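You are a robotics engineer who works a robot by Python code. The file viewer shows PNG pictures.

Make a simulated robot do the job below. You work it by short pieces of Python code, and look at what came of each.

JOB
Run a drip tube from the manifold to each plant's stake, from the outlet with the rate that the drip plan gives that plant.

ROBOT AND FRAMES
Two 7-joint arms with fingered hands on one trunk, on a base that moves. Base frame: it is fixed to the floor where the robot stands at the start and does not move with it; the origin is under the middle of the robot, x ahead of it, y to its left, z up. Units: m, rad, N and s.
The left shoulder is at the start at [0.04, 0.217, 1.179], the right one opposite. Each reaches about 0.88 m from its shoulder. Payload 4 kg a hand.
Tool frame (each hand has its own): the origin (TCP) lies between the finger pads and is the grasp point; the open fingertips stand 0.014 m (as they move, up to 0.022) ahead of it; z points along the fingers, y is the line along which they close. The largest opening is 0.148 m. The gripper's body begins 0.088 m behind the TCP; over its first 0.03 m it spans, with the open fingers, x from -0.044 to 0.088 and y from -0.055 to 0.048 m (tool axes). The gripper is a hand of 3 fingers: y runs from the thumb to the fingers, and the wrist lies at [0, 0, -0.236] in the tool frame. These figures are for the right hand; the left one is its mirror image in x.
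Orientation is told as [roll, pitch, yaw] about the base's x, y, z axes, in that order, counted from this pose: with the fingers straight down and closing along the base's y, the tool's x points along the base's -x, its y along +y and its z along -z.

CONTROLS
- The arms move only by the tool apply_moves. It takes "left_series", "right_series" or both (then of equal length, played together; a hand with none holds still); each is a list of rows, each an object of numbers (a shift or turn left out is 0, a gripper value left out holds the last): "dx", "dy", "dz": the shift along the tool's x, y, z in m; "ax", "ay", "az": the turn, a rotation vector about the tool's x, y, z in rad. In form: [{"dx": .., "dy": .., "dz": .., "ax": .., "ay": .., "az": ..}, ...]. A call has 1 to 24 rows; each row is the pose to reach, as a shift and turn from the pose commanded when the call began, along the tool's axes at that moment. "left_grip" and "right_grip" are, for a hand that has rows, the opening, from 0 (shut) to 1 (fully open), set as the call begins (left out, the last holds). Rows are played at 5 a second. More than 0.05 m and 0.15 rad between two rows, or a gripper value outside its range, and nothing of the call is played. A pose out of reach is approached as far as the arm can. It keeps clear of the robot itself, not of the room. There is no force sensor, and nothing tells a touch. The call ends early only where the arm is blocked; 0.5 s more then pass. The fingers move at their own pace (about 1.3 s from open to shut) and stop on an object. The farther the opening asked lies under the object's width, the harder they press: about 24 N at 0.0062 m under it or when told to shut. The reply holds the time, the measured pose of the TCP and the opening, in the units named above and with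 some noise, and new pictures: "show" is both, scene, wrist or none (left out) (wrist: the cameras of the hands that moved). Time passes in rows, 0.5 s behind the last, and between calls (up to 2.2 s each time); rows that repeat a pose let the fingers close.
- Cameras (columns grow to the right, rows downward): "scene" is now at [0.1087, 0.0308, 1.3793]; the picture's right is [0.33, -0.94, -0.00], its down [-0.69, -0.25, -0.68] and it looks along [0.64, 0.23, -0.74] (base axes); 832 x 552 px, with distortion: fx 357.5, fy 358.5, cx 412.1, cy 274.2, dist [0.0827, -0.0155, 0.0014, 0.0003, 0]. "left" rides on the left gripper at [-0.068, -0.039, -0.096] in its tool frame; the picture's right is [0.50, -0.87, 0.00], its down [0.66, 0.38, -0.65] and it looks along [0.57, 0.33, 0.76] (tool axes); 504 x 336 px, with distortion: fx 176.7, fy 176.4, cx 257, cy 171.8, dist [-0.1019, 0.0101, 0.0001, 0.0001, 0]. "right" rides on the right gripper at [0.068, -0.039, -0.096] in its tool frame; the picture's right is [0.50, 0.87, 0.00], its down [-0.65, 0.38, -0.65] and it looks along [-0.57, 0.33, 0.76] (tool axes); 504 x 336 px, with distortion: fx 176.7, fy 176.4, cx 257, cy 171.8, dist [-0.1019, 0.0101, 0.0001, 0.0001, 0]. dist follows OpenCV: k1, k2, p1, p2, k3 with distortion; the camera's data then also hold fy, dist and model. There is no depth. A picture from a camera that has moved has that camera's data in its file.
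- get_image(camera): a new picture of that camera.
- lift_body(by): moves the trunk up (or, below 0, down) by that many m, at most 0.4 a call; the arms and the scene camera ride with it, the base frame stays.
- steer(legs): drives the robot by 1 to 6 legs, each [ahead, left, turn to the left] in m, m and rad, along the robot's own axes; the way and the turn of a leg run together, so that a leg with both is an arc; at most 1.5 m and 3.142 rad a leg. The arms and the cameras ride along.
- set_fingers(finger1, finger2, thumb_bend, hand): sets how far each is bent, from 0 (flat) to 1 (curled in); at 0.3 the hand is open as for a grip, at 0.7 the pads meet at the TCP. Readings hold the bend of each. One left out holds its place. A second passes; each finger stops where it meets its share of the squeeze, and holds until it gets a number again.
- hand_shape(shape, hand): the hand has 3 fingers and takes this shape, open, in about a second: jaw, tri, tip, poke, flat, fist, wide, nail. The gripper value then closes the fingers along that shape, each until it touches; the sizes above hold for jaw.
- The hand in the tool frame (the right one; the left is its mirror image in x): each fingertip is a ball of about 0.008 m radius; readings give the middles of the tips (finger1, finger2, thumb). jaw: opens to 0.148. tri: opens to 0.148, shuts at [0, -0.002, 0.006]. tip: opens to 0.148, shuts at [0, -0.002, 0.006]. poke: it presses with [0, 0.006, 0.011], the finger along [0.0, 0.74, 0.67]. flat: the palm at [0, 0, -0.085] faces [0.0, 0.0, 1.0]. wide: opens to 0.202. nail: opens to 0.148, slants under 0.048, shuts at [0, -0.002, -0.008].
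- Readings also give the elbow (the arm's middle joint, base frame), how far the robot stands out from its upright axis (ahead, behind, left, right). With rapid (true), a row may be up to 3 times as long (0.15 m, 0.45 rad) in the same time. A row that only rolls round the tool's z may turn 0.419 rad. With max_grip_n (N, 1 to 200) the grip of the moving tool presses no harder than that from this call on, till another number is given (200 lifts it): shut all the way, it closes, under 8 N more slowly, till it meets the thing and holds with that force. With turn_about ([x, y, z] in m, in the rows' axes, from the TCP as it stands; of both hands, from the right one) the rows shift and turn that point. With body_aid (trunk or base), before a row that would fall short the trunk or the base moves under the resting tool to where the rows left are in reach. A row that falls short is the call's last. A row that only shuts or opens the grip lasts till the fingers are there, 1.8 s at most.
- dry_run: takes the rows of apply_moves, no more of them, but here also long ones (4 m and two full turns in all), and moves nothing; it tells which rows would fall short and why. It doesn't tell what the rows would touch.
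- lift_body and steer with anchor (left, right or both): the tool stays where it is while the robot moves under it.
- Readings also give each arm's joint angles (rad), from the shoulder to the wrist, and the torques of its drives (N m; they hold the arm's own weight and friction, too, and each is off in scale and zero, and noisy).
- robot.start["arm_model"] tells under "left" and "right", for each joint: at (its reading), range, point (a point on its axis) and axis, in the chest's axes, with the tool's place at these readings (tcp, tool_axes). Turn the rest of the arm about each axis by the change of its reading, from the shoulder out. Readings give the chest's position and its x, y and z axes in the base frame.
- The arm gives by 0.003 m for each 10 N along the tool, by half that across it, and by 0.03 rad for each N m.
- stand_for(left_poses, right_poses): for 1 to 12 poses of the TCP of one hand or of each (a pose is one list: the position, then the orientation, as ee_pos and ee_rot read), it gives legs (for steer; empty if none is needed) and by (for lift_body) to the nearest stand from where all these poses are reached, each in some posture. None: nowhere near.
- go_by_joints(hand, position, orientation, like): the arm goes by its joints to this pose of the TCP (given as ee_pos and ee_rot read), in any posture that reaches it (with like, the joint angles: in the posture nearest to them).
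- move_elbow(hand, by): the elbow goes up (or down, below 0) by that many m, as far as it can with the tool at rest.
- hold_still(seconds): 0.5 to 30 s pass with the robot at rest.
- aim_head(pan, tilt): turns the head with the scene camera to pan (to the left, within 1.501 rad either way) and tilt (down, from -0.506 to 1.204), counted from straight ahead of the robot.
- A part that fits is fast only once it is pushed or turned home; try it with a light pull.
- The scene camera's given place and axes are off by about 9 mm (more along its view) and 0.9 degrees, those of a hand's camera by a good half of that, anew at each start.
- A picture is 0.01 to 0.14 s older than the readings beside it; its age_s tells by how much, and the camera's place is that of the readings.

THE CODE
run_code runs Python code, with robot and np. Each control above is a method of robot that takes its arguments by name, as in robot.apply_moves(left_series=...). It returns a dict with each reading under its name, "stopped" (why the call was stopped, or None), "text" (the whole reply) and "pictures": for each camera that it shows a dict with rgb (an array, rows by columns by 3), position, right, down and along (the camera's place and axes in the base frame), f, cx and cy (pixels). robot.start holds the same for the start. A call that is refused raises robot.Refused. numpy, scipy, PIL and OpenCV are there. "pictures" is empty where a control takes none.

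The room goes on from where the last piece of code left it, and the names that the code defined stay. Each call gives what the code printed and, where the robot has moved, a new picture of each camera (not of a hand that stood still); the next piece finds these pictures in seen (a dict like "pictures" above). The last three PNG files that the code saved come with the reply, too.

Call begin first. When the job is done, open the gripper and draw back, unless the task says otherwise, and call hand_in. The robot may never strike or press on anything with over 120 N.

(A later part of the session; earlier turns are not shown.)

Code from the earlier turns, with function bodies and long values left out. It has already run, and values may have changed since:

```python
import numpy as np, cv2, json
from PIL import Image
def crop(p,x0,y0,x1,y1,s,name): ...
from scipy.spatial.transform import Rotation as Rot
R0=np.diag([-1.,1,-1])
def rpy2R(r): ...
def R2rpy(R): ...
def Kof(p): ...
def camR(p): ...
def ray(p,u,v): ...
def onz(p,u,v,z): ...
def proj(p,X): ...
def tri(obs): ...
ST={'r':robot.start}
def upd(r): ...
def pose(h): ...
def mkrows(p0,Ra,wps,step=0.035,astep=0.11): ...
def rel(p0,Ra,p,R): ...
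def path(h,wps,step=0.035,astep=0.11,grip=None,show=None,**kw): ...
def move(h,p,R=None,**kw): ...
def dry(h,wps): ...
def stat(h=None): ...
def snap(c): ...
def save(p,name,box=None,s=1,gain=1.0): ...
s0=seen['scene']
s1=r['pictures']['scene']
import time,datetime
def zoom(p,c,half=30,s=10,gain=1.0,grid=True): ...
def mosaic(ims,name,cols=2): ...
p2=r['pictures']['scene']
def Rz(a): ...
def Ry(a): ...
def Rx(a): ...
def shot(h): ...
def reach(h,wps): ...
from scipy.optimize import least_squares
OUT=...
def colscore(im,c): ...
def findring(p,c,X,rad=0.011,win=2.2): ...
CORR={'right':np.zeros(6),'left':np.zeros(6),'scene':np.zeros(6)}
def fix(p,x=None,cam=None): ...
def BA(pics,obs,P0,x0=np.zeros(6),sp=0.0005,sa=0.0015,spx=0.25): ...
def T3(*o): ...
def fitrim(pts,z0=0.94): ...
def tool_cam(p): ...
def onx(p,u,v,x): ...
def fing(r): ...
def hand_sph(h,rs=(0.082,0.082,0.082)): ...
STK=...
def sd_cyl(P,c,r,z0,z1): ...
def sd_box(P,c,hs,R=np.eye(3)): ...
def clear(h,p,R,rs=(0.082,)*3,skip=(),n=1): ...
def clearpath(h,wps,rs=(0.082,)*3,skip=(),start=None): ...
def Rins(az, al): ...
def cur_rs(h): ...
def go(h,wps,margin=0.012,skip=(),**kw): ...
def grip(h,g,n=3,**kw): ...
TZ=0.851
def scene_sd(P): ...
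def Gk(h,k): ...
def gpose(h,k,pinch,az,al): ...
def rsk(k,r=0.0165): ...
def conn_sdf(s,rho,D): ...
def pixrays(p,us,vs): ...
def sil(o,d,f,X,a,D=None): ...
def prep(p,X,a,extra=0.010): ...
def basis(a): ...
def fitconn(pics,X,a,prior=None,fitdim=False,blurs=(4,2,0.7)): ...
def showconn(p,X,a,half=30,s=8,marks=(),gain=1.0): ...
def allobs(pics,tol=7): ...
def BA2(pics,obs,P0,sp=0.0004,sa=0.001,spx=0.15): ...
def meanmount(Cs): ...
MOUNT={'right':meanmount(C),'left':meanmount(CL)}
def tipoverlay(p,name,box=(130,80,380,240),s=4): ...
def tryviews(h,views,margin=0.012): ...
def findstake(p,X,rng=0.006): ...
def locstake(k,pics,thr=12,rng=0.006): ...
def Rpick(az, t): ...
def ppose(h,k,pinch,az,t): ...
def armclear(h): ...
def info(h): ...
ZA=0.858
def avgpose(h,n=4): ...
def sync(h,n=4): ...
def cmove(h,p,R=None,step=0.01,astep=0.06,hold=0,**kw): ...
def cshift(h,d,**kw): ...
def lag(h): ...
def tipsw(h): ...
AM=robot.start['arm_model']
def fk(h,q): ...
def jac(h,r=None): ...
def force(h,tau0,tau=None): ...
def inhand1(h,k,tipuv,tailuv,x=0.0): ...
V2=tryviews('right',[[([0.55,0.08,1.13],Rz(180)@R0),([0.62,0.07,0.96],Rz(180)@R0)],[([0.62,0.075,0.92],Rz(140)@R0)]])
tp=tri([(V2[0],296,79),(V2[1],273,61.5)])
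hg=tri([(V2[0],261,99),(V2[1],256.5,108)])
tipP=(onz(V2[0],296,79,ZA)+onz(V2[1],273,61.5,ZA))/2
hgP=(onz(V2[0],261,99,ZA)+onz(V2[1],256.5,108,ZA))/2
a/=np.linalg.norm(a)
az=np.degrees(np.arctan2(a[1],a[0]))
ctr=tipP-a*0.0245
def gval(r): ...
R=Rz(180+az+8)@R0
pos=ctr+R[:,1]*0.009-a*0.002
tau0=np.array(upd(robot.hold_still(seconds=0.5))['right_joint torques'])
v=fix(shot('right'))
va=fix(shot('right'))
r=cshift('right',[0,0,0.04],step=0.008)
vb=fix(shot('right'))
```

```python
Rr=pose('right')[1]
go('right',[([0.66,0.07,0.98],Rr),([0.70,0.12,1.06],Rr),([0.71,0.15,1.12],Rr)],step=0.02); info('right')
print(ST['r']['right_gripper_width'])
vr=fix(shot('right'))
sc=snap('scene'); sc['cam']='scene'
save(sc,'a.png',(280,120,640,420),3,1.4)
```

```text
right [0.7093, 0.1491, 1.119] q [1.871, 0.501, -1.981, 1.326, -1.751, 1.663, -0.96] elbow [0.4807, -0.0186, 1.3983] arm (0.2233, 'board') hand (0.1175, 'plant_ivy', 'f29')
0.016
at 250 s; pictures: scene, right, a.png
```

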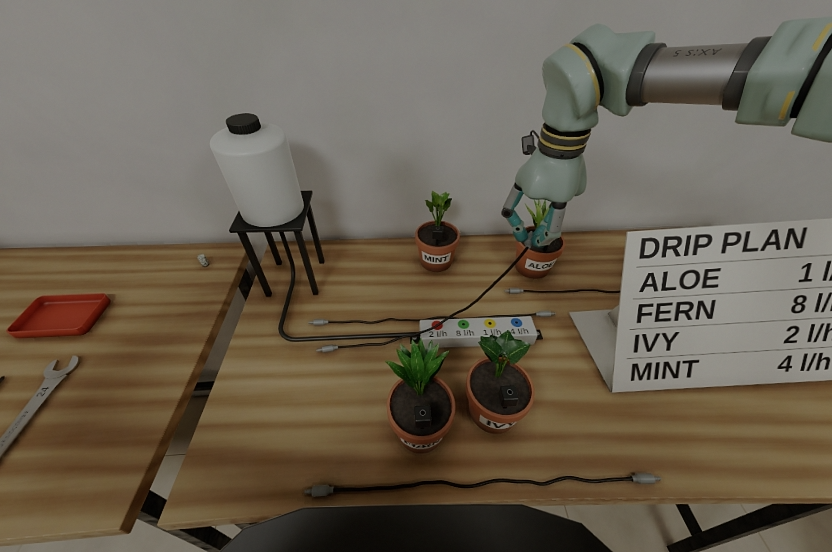

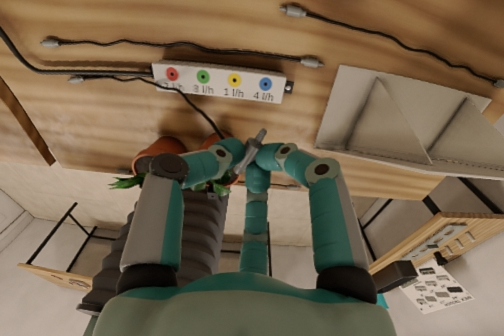

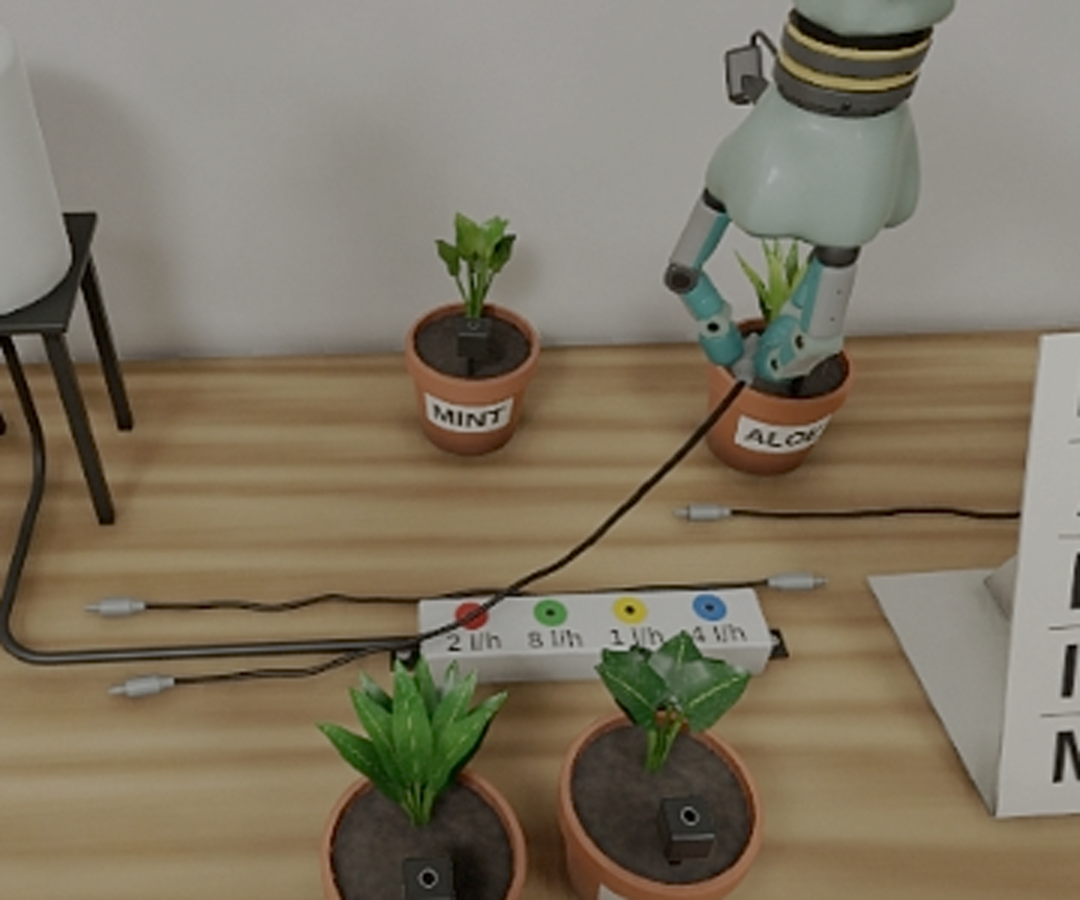

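```python
SC=[dict(p,cam='scene') for p in (s0,s1,p2,sc)]
so=[]
for i,p in enumerate(SC):
    for c in OUT:
        q=findring(p,c,OUT[c],win=3)
        if q is not None: so.append((i,OUT[c],q))
    for k in ('fern','ivy'):
        q,s=findstake(p,STK[k],0.016); print(i,k,q,s,proj(p,STK[k]))
        if s>10: so.append((i,STK[k],q))
def f(x): 
    qs=[fix(p,x) for p in SC]
    return np.concatenate([(proj(qs[i],X)-q)/0.6 for i,X,q in so]+[x[:3]/0.009,x[3:]/0.015])
s=least_squares(f,np.zeros(6),loss='soft_l1',x_scale=1e-3); print(s.x,np.round(s.fun*0.6,1)); CORR['scene']=s.x
def dens(pl,n=200):
    pl=np.array(pl,float); d=np.r_[0,np.cumsum(np.linalg.norm(np.diff(pl,axis=0),axis=1))]; t=np.linspace(0,d[-1],n)
    return np.stack([np.interp(t,d,pl[:,j]) for j in range(pl.shape[1])],1)
def curve3(pA,plA,pB,plB):
    B=dens(plB,400); dB=pixrays(pB,B[:,0],B[:,1]); out=[]
    for u,v in plA:
        o,d=ray(pA,u,v); n=np.cross(d,dB); dist=np.abs(n@(pB['position']-o))/np.linalg.norm(n,axis=1); j=dist.argmin()
        X,_=tri([(pA,u,v),(pB,*B[j])]); out.append(np.r_[X,dist[j]])
    return np.array(out)
Image.fromarray(zoom(vr,(200,110),50,8,1.3)[0]).save('a.png')
```

```text
0 fern [305.8666 238.4595] 24.40960589649457 [310.8011 234.5878]
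0 ivy [390.2639 243.5994] 29.87072258646893 [392.6616 241.4883]
1 fern [291.5208 306.4728] 25.42932526425114 [295.9257 300.3886]
1 ivy [366.897  306.5674] 27.523665714061515 [369.3106 301.5419]
2 fern [146.8341 105.2788] 26.659664507098555 [158.4159 103.8679]
2 ivy [255.499   89.5674] 32.84964572456877 [264.353  90.024]
3 fern [422.3213 412.2809] 30.23907411370199 [422.393  403.5578]
3 ivy [509.5085 391.6211] 30.93637879166083 [505.894 384.818]
[ 0.0028  0.0033  0.0174  0.0158 -0.0003  0.0117] [ 0.   0.2 -0.1  0.  -0.1 -0.2 -0.2  0.7  0.1  0.1 -0.   0.  -0.1 -0.1  0.1  0.1  0.1 -0.  -0.1 -0.2 -0.4 -0.3  0.5  0.4  0.1 -0.1  0.2 -0.1  0.2
 -0.   0.2  0.   0.2 -0.2 -0.5 -0.2  0.2  0.2  1.2  0.6 -0.   0.5]
at 250 s; pictures: a.png
```

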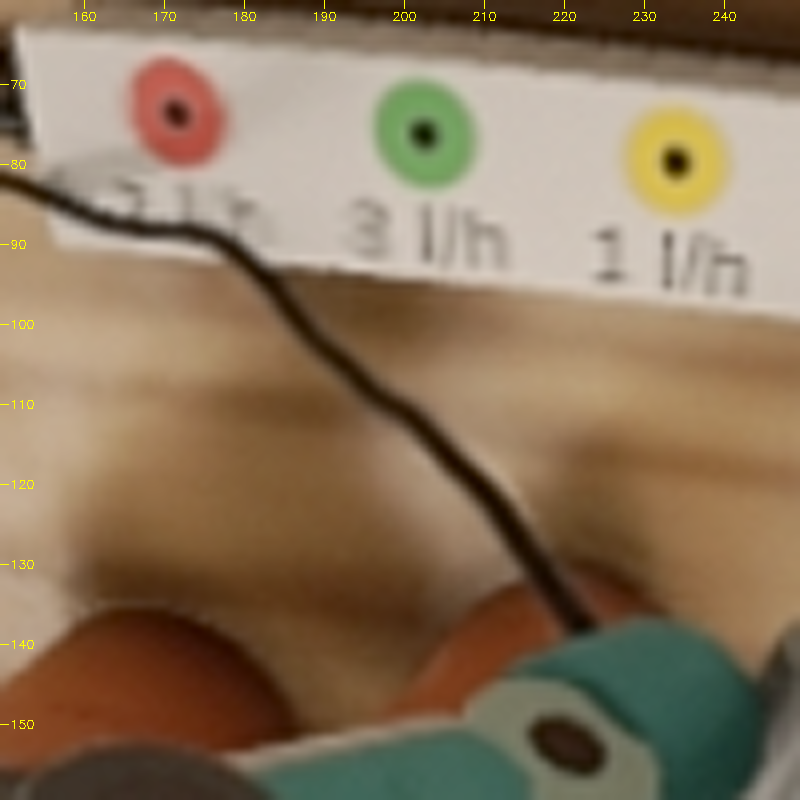

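```python
scf=fix(sc)
plS=[(280+(u+.5)/3-.5,120+(v+.5)/3-.5) for u,v in [(742,383),(690,440),(640,492),(590,540),(530,575),(480,608),(425,638)]]
cv=curve3(vr,[(222,138),(211,122),(201,111),(190,102),(180,91),(172,88),(160,86)],scf,plS); print(cv)
def hh(pl,Rl,rl,pr,Rr,rr):
    A_,Na=hand_sph('left',rl);B_,Nb=hand_sph('right',rr)
    PA=pl+A_[:,:3]@Rl.T;PB=pr+B_[:,:3]@Rr.T
    D=np.linalg.norm(PA[:,None]-PB[None],axis=2)-A_[:,3][:,None]-B_[:,3][None]
    i,j=np.unravel_index(D.argmin(),D.shape); return round(float(D[i,j]),4),Na[i],Nb[j]
print(pose('right'),ST['r']['left_joint angles'],pose('left')[0])
```

```text
[[0.6932 0.1795 1.0664 0.    ]
 [0.6922 0.1975 1.0326 0.    ]
 [0.6901 0.217  1.0011 0.0001]
 [0.6887 0.2404 0.9716 0.0002]
 [0.6926 0.2649 0.9417 0.0002]
 [0.6898 0.2846 0.9238 0.    ]
 [0.684  0.3148 0.9029 0.0002]]
(array([0.7094, 0.1488, 1.1191]), array([[ 0.9332, -0.3594, -0.0007],
       [-0.3594, -0.9332, -0.0019],
       [-0.    ,  0.002 , -1.    ]])) [2.36, 1.433, -1.775, 2.135, -2.241, 2.634, -1.363] [0.4203 0.7701 1.2502]
at 250 s; pictures: none, as the robot has not moved
```

```python
grip('left',gval(0.04))
RL=Rx(-45)@Rz(90)@R0; print(RL)
TP=np.array([0.691,0.211,1.010])
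pg=TP-RL[:,2]*0.002-RL[:,1]*(-0.002)
print(clear('left',pg,RL,(0.04,)*3,n=3),hh(pg,RL,(0.04,)*3,*pose('right'),cur_rs('right')))
go('left',[([0.58,0.52,1.15],Rx(-20)@Rz(90)@R0),(pg-RL[:,2]*0.12,RL)]); info('left')
go('left',[(pg-RL[:,2]*0.04,RL)]); info('left')
vl=fix(shot('left'))
im=cv2.resize(vl['rgb'],None,fx=2,fy=2,interpolation=cv2.INTER_CUBIC).copy()
for X in cv[:,:3]:
    q=proj(vl,X)*2+.5; cv2.circle(im,(int(q[0]),int(q[1])),3,(255,0,0),1)
Image.fromarray(im).save('a.png')
```

```text
[[-0.     -1.      0.    ]
 [-0.7071  0.     -0.7071]
 [ 0.7071 -0.     -0.7071]]
[(0.0431, 'plant_ivy', 'f25'), (0.0762, 'plant_fern', 'palm'), (0.0782, 'pot_ivy', 'f19')] (0.0582, 'f23', 'th9')
left [0.6881, 0.2961, 1.0968] q [1.312, 0.368, -1.258, 1.393, -1.742, 1.292, 0.518] elbow [0.5027, 0.6748, 1.228] arm (0.1093, 'tank') hand (0.0796, 'plant_fern', 'f13')
left [0.6904, 0.2409, 1.0396] q [1.234, 0.225, -1.293, 1.258, -1.785, 1.19, 0.522] elbow [0.5062, 0.6243, 1.1972] arm (0.145, 'plant_fern') hand (0.0507, 'plant_ivy', 'f29')
at 260 s; pictures: scene, left, a.png
```

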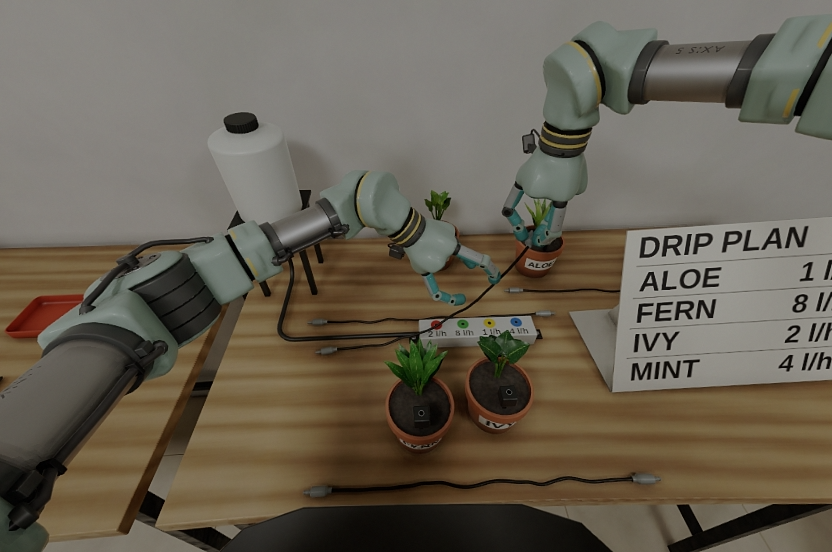

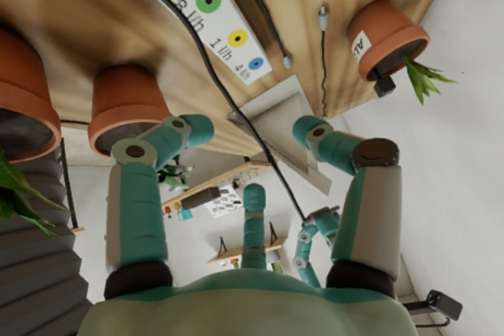

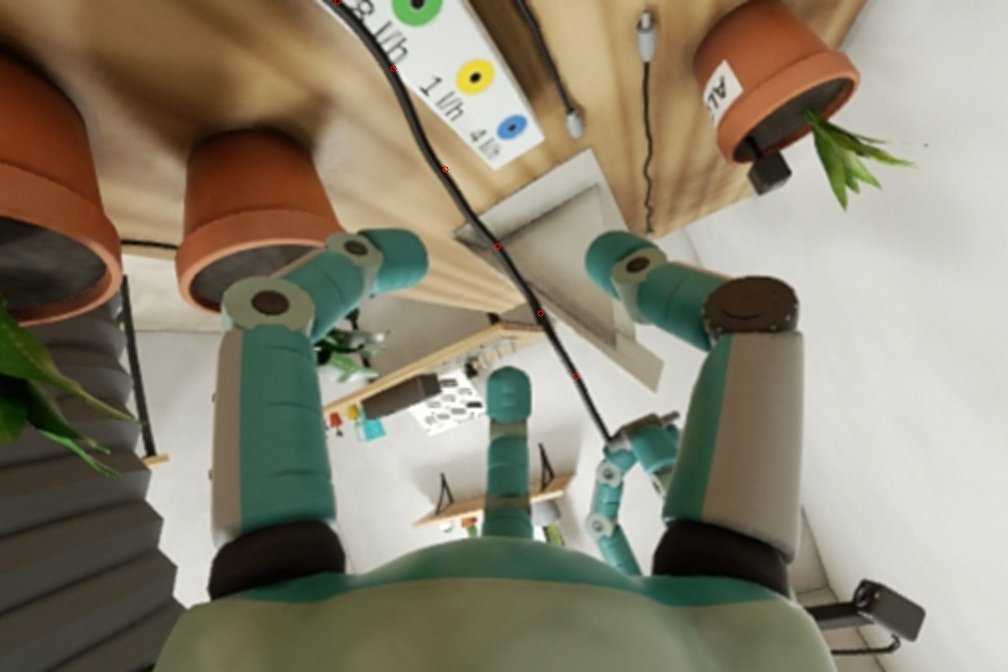

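```python
go('left',[(pg,RL)],step=0.015)
vl0=fix(shot('left'))
r=grip('left',0.0,5); print(r['left_gripper_width'],r['left_fingertips'],r['right_gripper_width'])
vl=fix(shot('left'))
mosaic([zoom(v,(255,155),50,6,1.3)[0] for v in (vl0,vl)],'a.png')
```

```text
0.0 [[-0.0028, 0.0049, 0.007], [0.0071, 0.0038, 0.0059], [-0.0005, -0.0079, 0.0071]] 0.0163
at 265 s; pictures: scene, left, a.png
```

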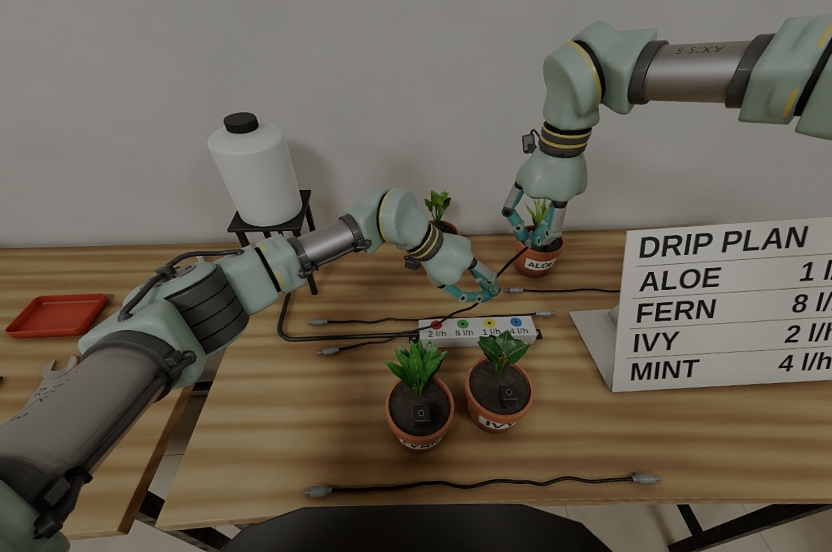

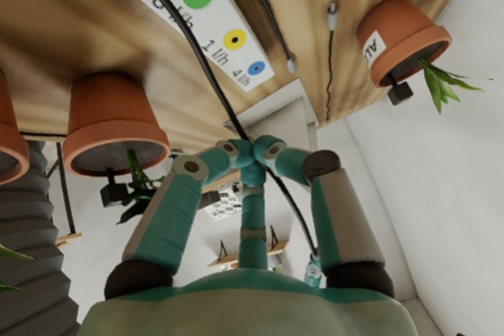

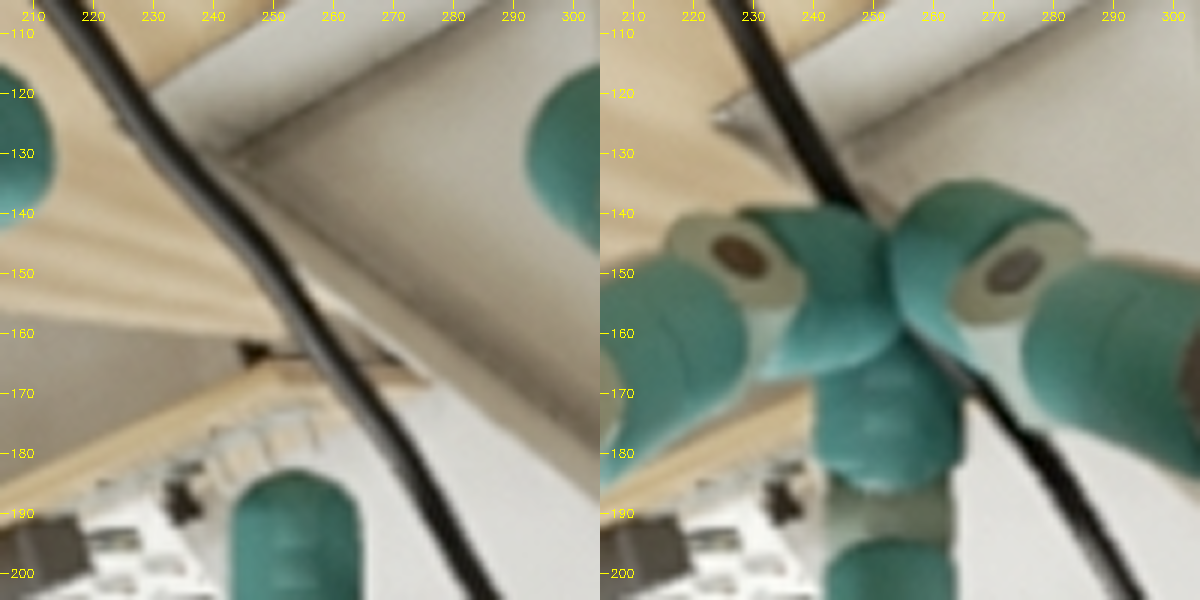

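```python
r=grip('right',gval(0.045),5)
r=upd(robot.hold_still(seconds=2))
print(r['left_fingertips'])
vr=fix(shot('right')); vl=fix(shot('left')); sc=fix(dict(snap('scene'),cam='scene'))
mosaic([zoom(vr,(240,120),70,4,1.3)[0],zoom(vl,(290,200),70,4,1.3)[0],zoom(sc,(520,270),56,5,1.5)[0]],'a.png',3)
```

```text
[[-0.0028, 0.0049, 0.007], [0.0071, 0.0038, 0.0059], [-0.0005, -0.0079, 0.0071]]
at 271 s; pictures: scene, right, a.png
```

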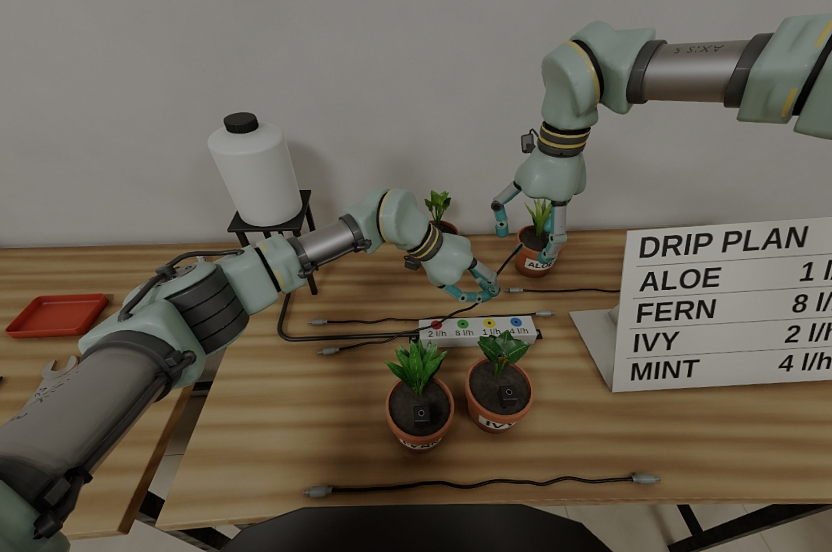

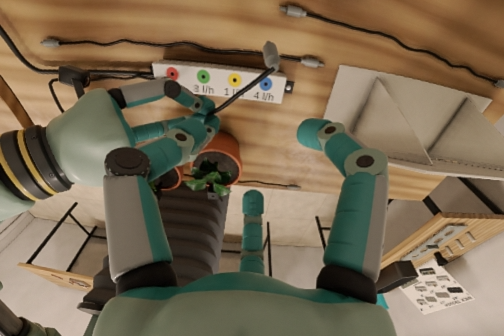

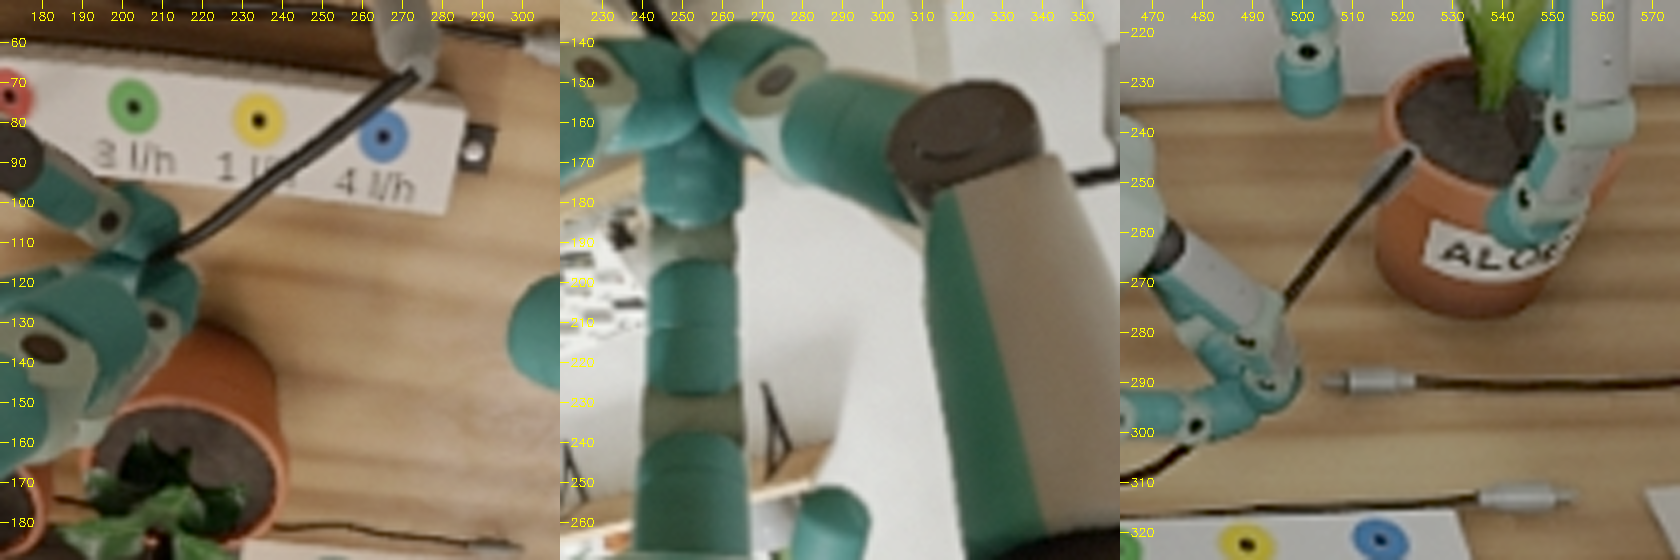

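```python
H,e=tri([(vr,273.5,67.5),(sc,521.7,244)]); print(H,e)
dn=np.array([0,0,-1.])
mosaic([showconn(vr,H+dn*0.031,dn,30,8,gain=1.3),showconn(vl,H+dn*0.031,dn,40,6,gain=1.3),showconn(sc,H+dn*0.031,dn,20,12,gain=1.5)],'a.png',3)
```

```text
[0.765  0.1399 1.053 ] [array([0.5, 0.3]), array([-0.3, -0. ])]
at 271 s; pictures: a.png
```

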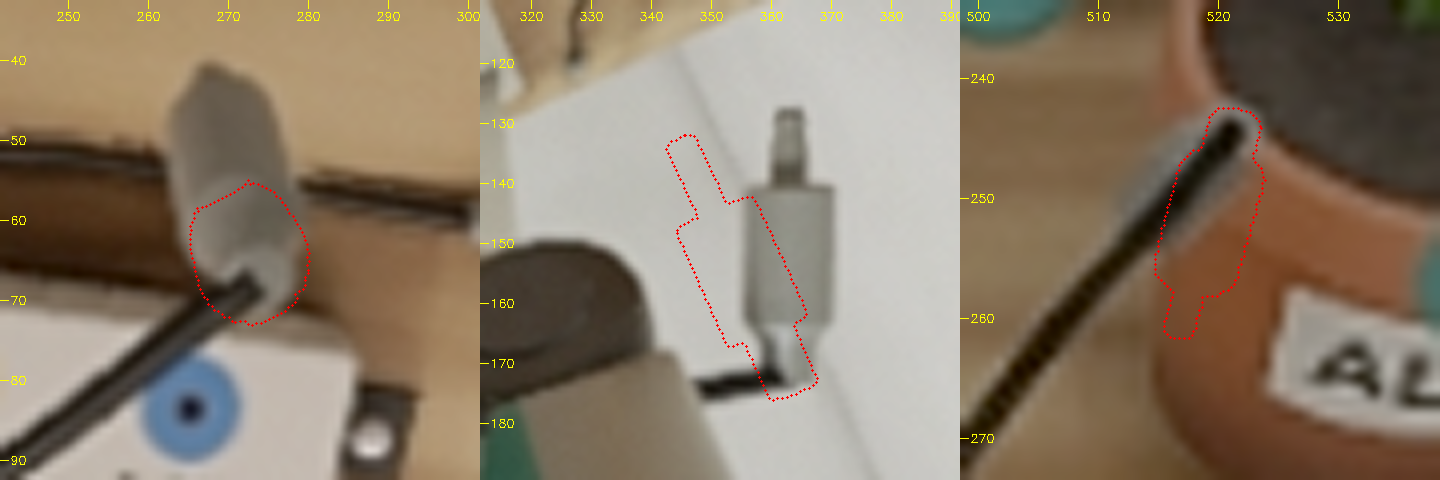

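```python
ims=[]
for i in range(8):
    upd(robot.hold_still(seconds=0.5+0.07*i)); ims.append(zoom(snap('left'),(360,152),35,4,1.0)[0])
mosaic(ims,'a.png',4); print(ST['r']['t'])
```

```text
276.6
at 277 s; pictures: scene, a.png
```

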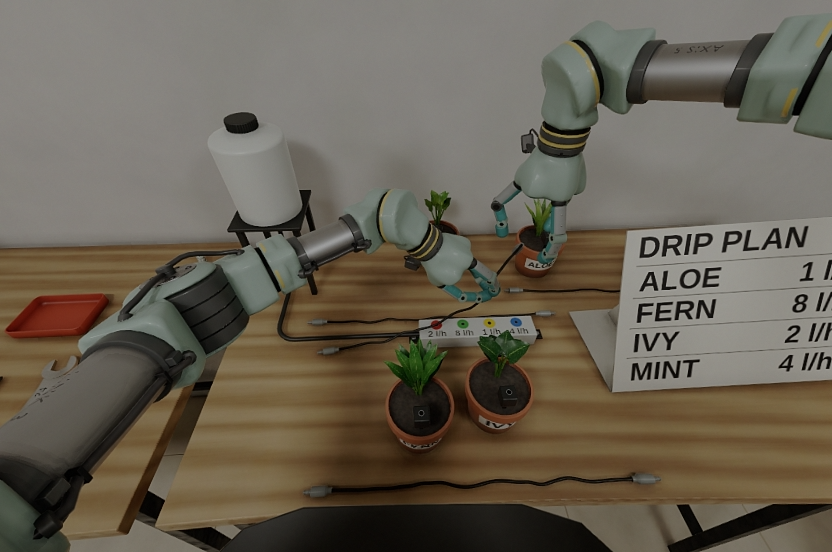

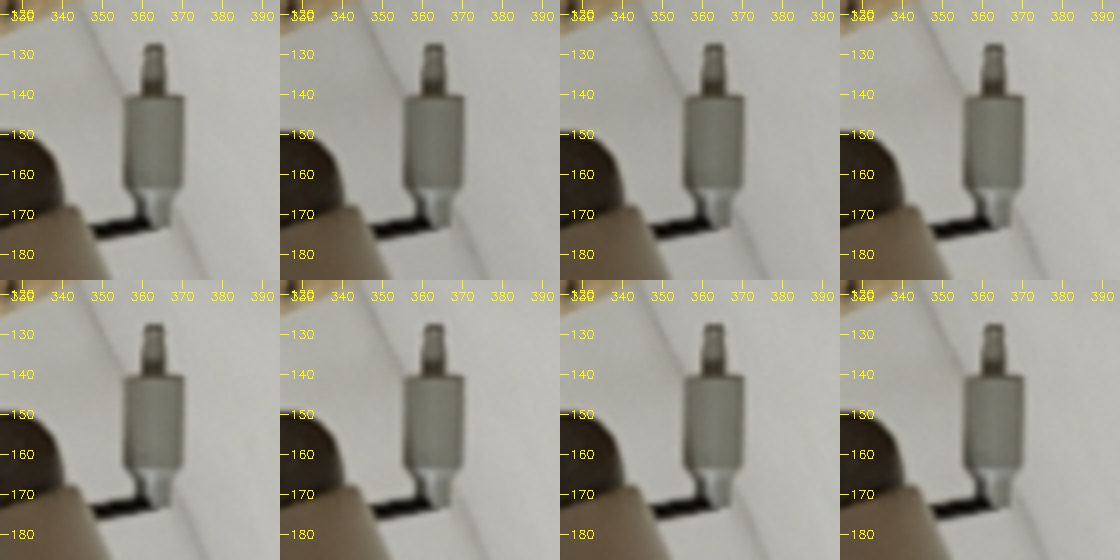

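```python
H,e=tri([(vr,273.5,67.5),(sc,521.7,244),(vl,363,173)]); print(H,e)
Tp,e=tri([(vr,267.7,42),(vl,362.8,127.3)]); print(Tp,e,np.linalg.norm(Tp-H))
a=(Tp-H)/np.linalg.norm(Tp-H); print(a,np.degrees(np.arccos(-a[2])))
Xs=Tp-a*0.0135
mosaic([showconn(vr,Xs,a,30,8,gain=1.3),showconn(vl,Xs,a,40,6,gain=1.3),showconn(sc,Xs,a,20,12,gain=1.5)],'a.png',3)
def chuckR(h,a,tubedir,gap):
    # gap: tool azimuth (right-hand convention) through which the tube leaves
    m=1 if h=='right' else -1
    g=np.array([np.cos(np.radians(gap))*m,np.sin(np.radians(gap)),0]); z=np.array([0,0,1.])
    t=tubedir-a*(tubedir@a); t/=np.linalg.norm(t)
    return np.c_[t,np.cross(a,t),a]@np.c_[g,np.cross(z,g),z].T
RC=chuckR('right',a,pose('left')[0]-H,210)
SG=0.0130 # shoulder ahead of tip centres
pc_=Xs-a*(SG+0.006)
print(pc_,R2rpy(RC),hh(*pose('left'),cur_rs('left'),pc_,RC,(0.035,)*3),clear('right',pc_,RC,(0.035,)*3))
print(dry('right',[(pc_-a*0.05,RC),(pc_,RC)]))
```

```text
[0.7651 0.1398 1.0524] [array([0.6, 0.1]), array([-0.3,  0.2]), array([0.3, 0.3])]
[0.781  0.1465 1.0118] [array([0. , 0.5]), array([ 0.5, -0.3])] 0.04413503566412311
[ 0.3619  0.1512 -0.9199] 23.092185532550275
[0.7693 0.1416 1.0417] [-0.2135  0.3445  2.9668] (0.0531, 'th3', 'th4') (0.0926, 'board', 'body-0.12')
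every row is in reach
right fingertips at the last pose, as now bent (base frame): [[0.804, 0.114, 1.045], [0.732, 0.127, 1.018], [0.774, 0.188, 1.045]]
at 277 s; pictures: scene, a.png
```

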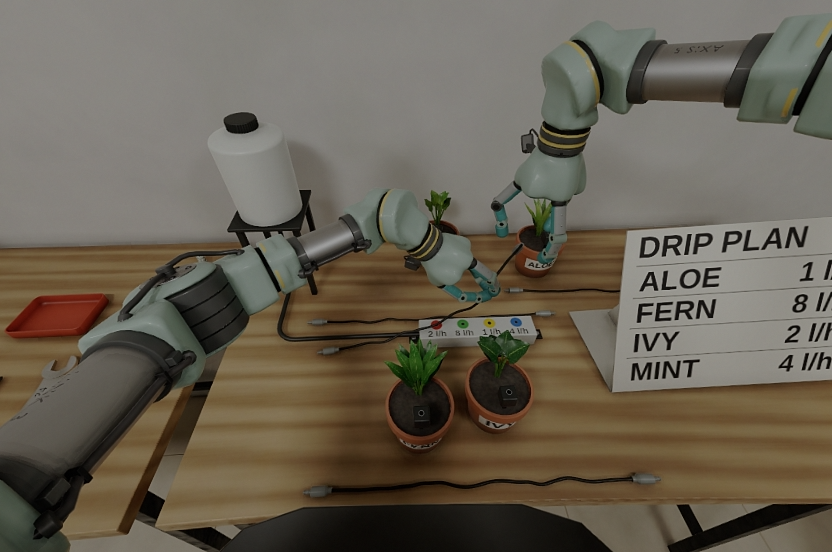

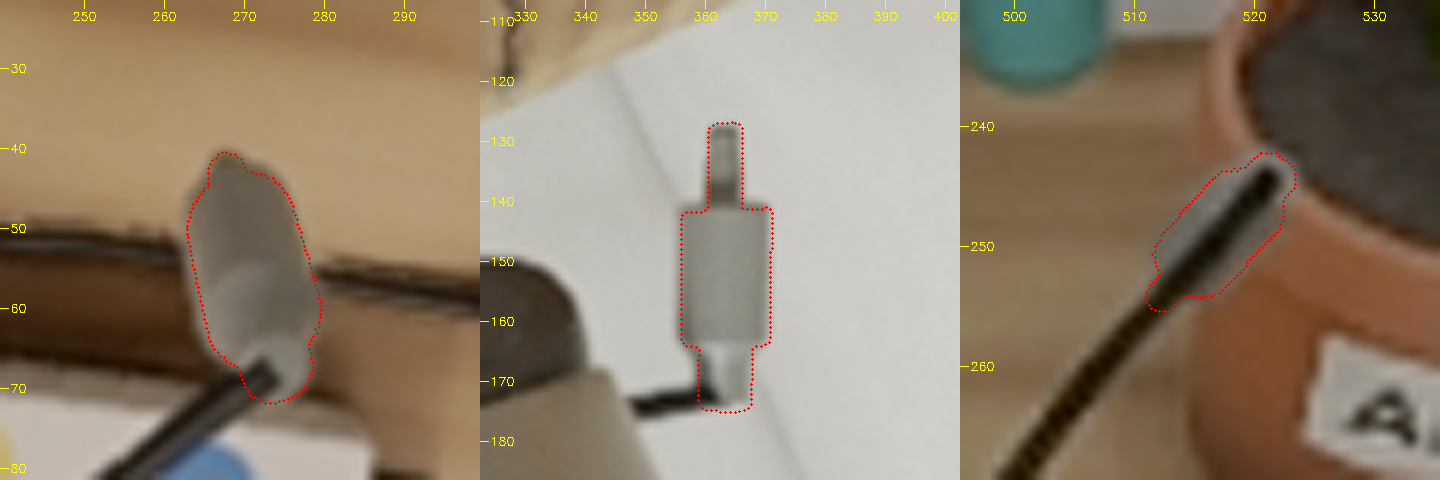

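```python
DIM=np.array([0.013,0.0025,0.022,0.0065,0.031,0.004]); LT=0.013
Xs=Tp-a*LT; pc_=Xs-a*(SG+0.006)
grip('right',gval(0.035))
go('right',[(pc_-a*0.07,RC)],step=0.02); go('right',[(pc_,RC)],step=0.012)
pp,RR=sync('right',4); print('err',(pp-pc_)*1000)
vr=fix(shot('right')); vl=fix(shot('left'))
mosaic([showconn(vr,Xs,a,40,7,gain=1.3,marks=[pp+RR@[0,0,0.006]]),showconn(vl,Xs,a,40,7,gain=1.3,marks=[pp+RR@[0,0,0.006]])],'a.png',2)
```

```text
err [ 0.9505  1.2192 -1.9355]
at 284 s; pictures: scene, right, a.png
```

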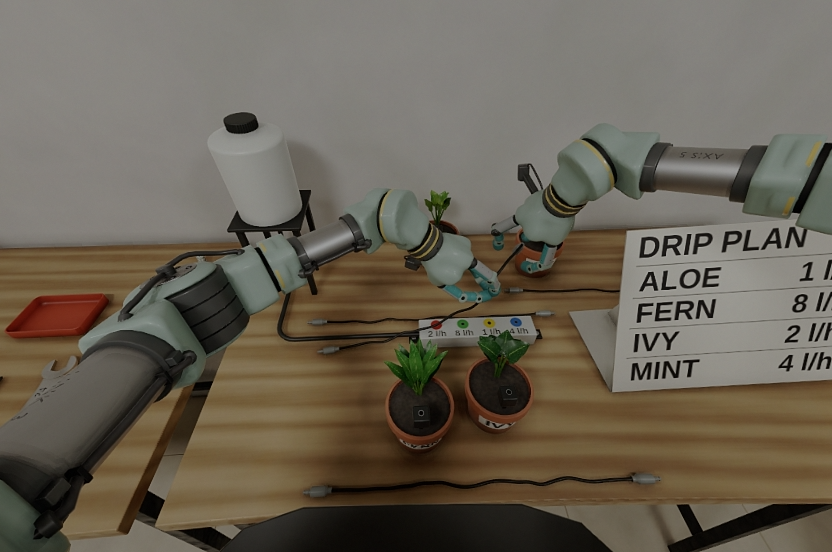

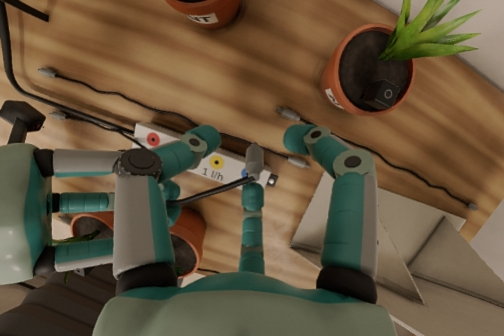

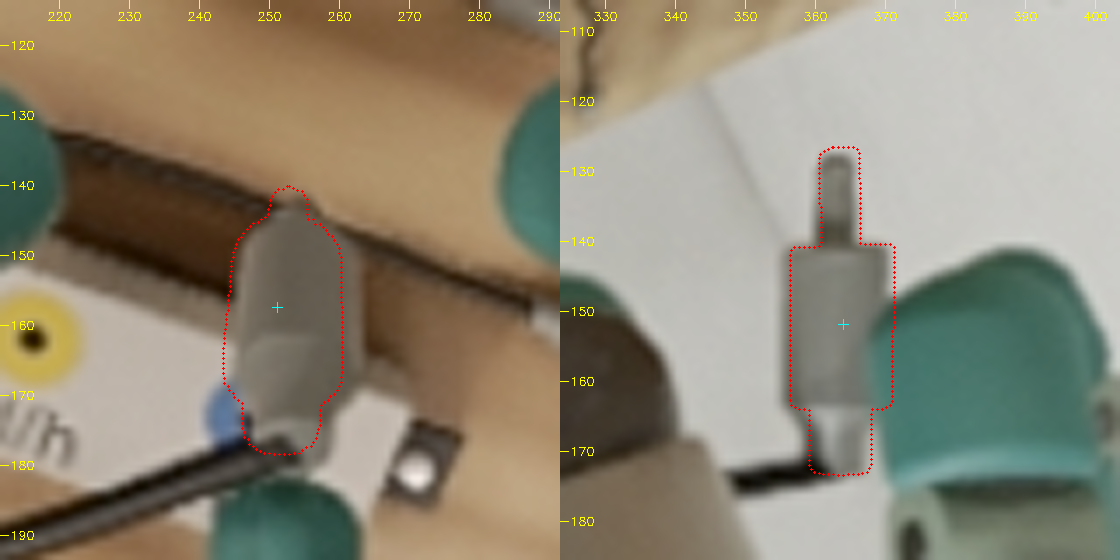

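```python
def mk(h,p,R,rgb,tips=None):
    m=MOUNT[h]; q=dict(m); q['rgb']=rgb; q['position']=p+R@m['position']; q['right'],q['down'],q['along']=(R@camR(m)).T
    q['tcp'],q['Rt']=p,R; q['tips']=tips; return q
def ashots(hs=('right','left'),n=6,scene=False):
    P={h:[] for h in hs};Rs={h:[] for h in hs}
    for i in range(n):
        upd(robot.hold_still(seconds=0.5))
        for h in hs: p,R=pose(h); P[h].append(p);Rs[h].append(R)
    out=[]
    for h in hs:
        rgb=np.mean([snap(h)['rgb'].astype(float) for _ in range(2)],0).round().astype(np.uint8)
        out.append(mk(h,np.mean(P[h],0),Rot.from_matrix(Rs[h]).mean().as_matrix(),rgb,np.array(ST['r'][h+'_fingertips'])))
    if scene: out.append(fix(dict(snap('scene'),cam='scene')))
    return out
cmove('right',pc_+[0,-0.0005,0],RC)
grip('right',gval(0.02),3)
r=grip('right',0.0,5); print(r['right_gripper_width'],r['right_fingertips'])
vr,vl=ashots(n=4)
Xh=vr['tcp']+vr['Rt']@[0,0,0.019]; ah=vr['Rt'][:,2]
mosaic([showconn(vr,Xh,ah,35,8,gain=1.3),showconn(vl,Xh,ah,35,8,gain=1.3)],'a.png',2)
```

```text
0.0097 [[0.0098, 0.0059, 0.0053], [-0.0105, 0.0059, 0.0061], [0.0002, -0.0118, 0.0043]]
at 290 s; pictures: scene, right, a.png
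```

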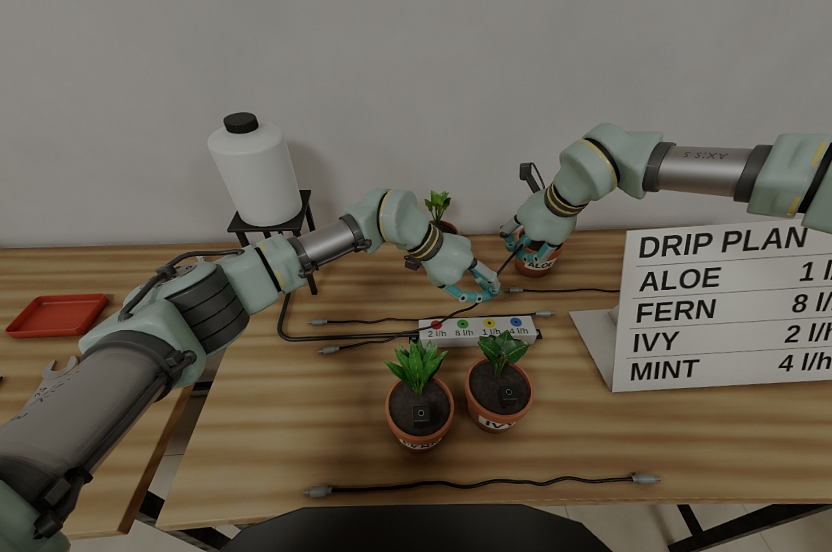

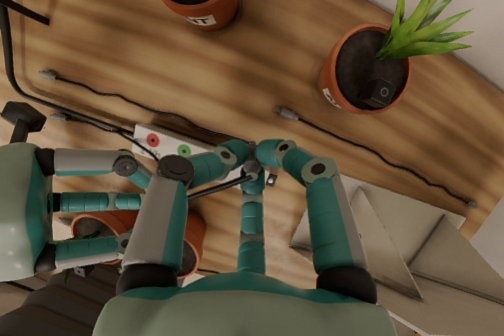

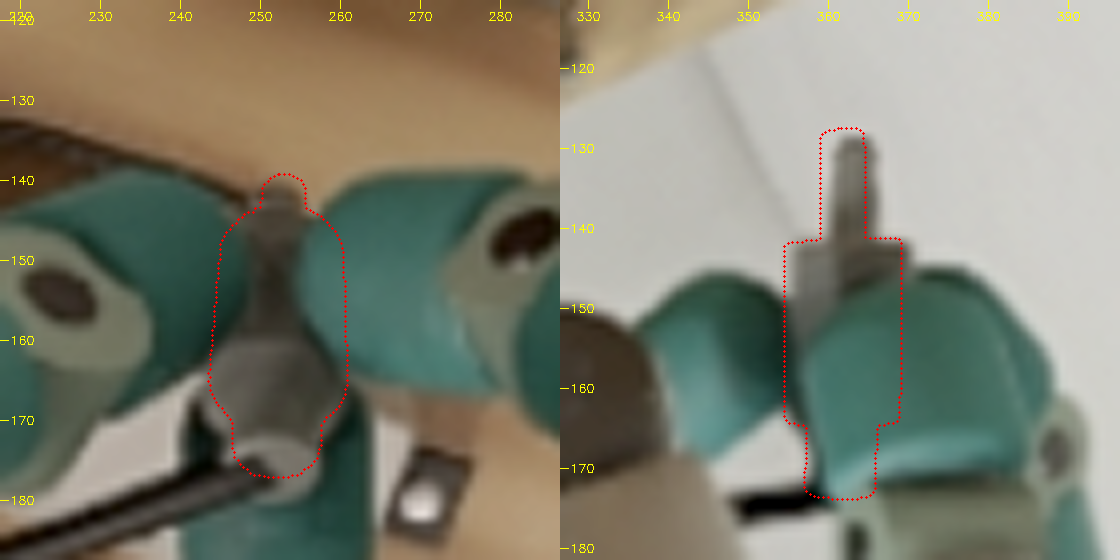

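```python
grip('left',gval(0.045),4)
pl,Rl=pose('left')
go('left',[(pl-Rl[:,2]*0.08,Rl),([0.72,0.44,1.13],Rl)])
dn=np.array([0,0,-1.])
def azv(a): return np.array([np.cos(np.radians(a)),np.sin(np.radians(a)),0])
RV=chuckR('right',dn,azv(115),210)
go('right',[([0.72,0.17,1.03],RV),(OUT['green']+[0,0,0.075],RV)],step=0.02); info('right')
print(ST['r']['right_fingertips'])
```

```text
right [0.7066, 0.24, 0.9621] q [1.555, 0.311, -1.93, 1.239, -1.874, 1.443, -0.466] elbow [0.5144, 0.0494, 1.2952] arm (0.1245, 'plant_ivy') hand (0.0395, 'plant_ivy', 'f23')
[[0.0098, 0.0059, 0.0053], [-0.0105, 0.0059, 0.0061], [-0.0006, -0.012, 0.0055]]
at 298 s; pictures: scene, right, left
```

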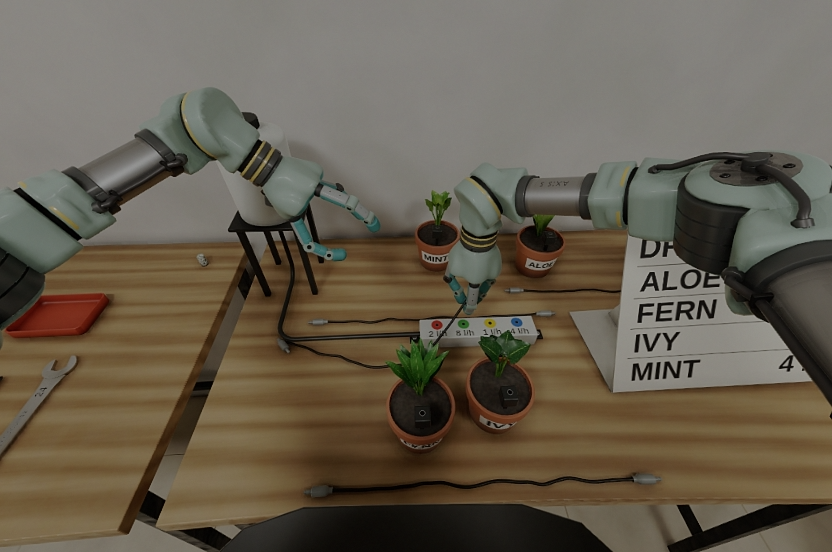

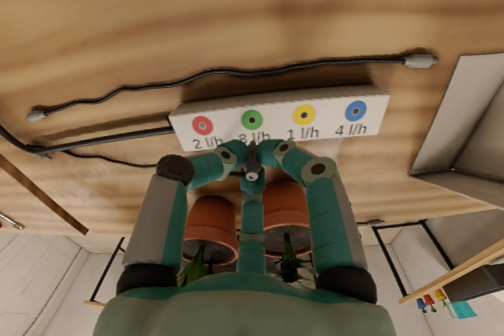

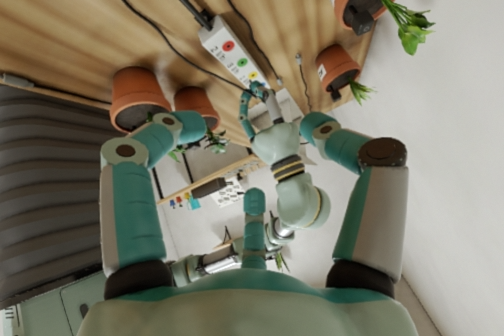

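```python
T,e=tri([(vr,253,140.3),(vl,363.3,128.3)]); print('tip in hand',vr['Rt'].T@(T-vr['tcp']),e)
def ik(h,p,R,q0=None,it=60,r=None):
    r=r or ST['r']; Cx=np.array(r['chest axes']).T; pc=Cx.T@(p-np.array(r['chest position'])); Rc=Cx.T@R
    q=np.array(r[h+'_joint angles'] if q0 is None else q0,float); lo,hi=np.array(AM[h]['range']).T
    for i in range(it):
        P,A_,t,Rr=fk(h,q); e=np.r_[pc-t,Rot.from_matrix(Rc@Rr.T).as_rotvec()*0.3]
        if np.linalg.norm(e)<5e-4: break
        J=np.r_[np.cross(A_,t-P).T,A_.T*0.3]; dq=J.T@np.linalg.solve(J@J.T+1e-4*np.eye(6),e)
        q=np.clip(q+dq*min(1,0.3/np.abs(dq).max()),lo+0.03,hi-0.03)
    return q,np.linalg.norm(e),Cx@P[3]+r['chest position']
def occluded(o,X,sphs):
    d=X-o;L=np.linalg.norm(d);d/=L
    t=np.clip((sphs[:,:3]-o)@d,0.028,L-0.004); return (np.linalg.norm(o+t[:,None]*d-sphs[:,:3],axis=1)-sphs[:,3]).min()
def wsph(h,p,R,rs):
    S,N=hand_sph(h,rs); keep=[i for i,n in enumerate(N) if n not in('cam','camarm','cable')]
    return np.c_[p+S[keep,:3]@R.T,S[keep,3]]
def planview(h,X,azr,elr,other,rs=(0.008,)*3,n=1500,dr=(0.10,0.22),seed=0,margin=0.02):
    rng=np.random.default_rng(seed); m=MOUNT[h]; out=[]; p0,Rc=pose(h); oh='left' if h=='right' else 'right'
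    for i in range(n):
        az,el,d=rng.uniform(*azr),rng.uniform(*elr),rng.uniform(*dr)
        v=azv(az)*np.cos(np.radians(el))+np.array([0,0,np.sin(np.radians(el))]); o=X+v*d
        _,dt=ray(m,rng.uniform(110,400),rng.uniform(35,130))
        Ra=Rot.align_vectors([-v],[dt])[0].as_matrix(); R=Rot.from_rotvec(v*rng.uniform(-np.pi,np.pi)).as_matrix()@Ra
        if R[2,2]>-0.1 or R[0,2]<-0.35: continue
        p=o-R@m['position']
        if occluded(o,X,wsph(h,p,R,rs))<0.008: continue
        c=clear(h,p,R,rs)
        if c[0]<margin: continue
        if other:
            if min((hh(p,R,rs,*ot) if h=='left' else hh(*ot,p,R,rs))[0] for ot in other)<margin: continue
        out.append((d+0.02*np.linalg.norm(Rot.from_matrix(Rc.T@R).as_rotvec()),d,az,el,p,R))
    out.sort(key=lambda x:x[0]); res=[]
    for c in out[:12]:
        q,e,el_=ik(h,c[4],c[5])
        if e<2e-3: res.append(c); print(np.round(c[1:4],3),c[4],np.round(R2rpy(c[5]),2),np.round(q,2),el_)
        if len(res)>=4: break
    return res
pr_,Rr_=pose('right')
oth=[(OUT['green']+[0,0,z],Rr_,(0.012,)*3) for z in (0.02,0.075)]
t0=time.time(); res=planview('left',OUT['green']+[0,0,0.005],(65,100),(12,28),oth); print(time.time()-t0)
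```

```text
tip in hand [ 0.0011 -0.0006  0.0312] [array([ 0. , -0.1]), array([-0.1,  0. ])]
[ 0.155 98.018 17.738] [0.6197 0.2779 0.9274] [0.37 0.79 1.66] [ 1.07  0.22 -1.36  1.05 -1.57  1.37  0.1 ] [0.4829 0.6191 1.1418]
[ 0.177 77.05  19.345] [0.659  0.3089 0.9355] [-0.99  0.82  0.33] [ 0.88  0.31 -1.09  0.97 -1.36  1.27 -1.03] [0.4456 0.6516 1.0945]
[ 0.183 75.082 26.536] [0.6539 0.3231 0.9326] [-0.42  0.72  0.65] [ 1.1   0.29 -1.35  1.01 -1.57  1.39 -0.69] [0.4842 0.6423 1.1534]
[ 0.188 81.444 17.214] [0.6376 0.3366 0.9231] [-0.18  0.84  0.89] [ 1.09  0.28 -1.37  0.94 -1.53  1.5  -0.62] [0.4831 0.6399 1.1501]
2.543998956680298
at 298 s; pictures: none, as the robot has not moved
```

```python
go('right',[([0.706,0.24,1.08],RV)])
pr_,Rr_=pose('right'); Xt=pr_+Rr_@[0,0,0.025]
res=planview('left',Xt,(70,95),(-10,10),[(pr_,Rr_,(0.012,)*3)],n=2500,dr=(0.10,0.18),margin=0.025)
```

```text
[ 0.101 79.188 -5.047] [0.6826 0.2366 0.9828] [-1.45 -0.16  0.15] [ 0.71  0.2  -0.88  1.13 -1.28  0.89 -1.91] [0.4118 0.6184 1.0474]
[ 0.104 80.252 -0.938] [0.6928 0.2594 0.9609] [-1.15 -0.23  0.2 ] [ 0.88  0.35 -1.21  1.35 -1.57  0.58 -1.28] [0.4384 0.6666 1.0918]
[ 0.126 75.456  6.359] [0.6411 0.2873 1.0275] [-0.39  0.72  0.67] [ 1.24  0.29 -1.34  1.23 -1.61  1.42 -0.4 ] [0.5018 0.6445 1.199 ]
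[ 0.129 85.902  7.808] [0.6336 0.2694 1.0622] [-0.65  0.95  0.66] [ 1.07  0.38 -1.15  1.42 -1.51  1.17 -0.21] [0.4731 0.6772 1.1521]
at 300 s; pictures: scene, right
```

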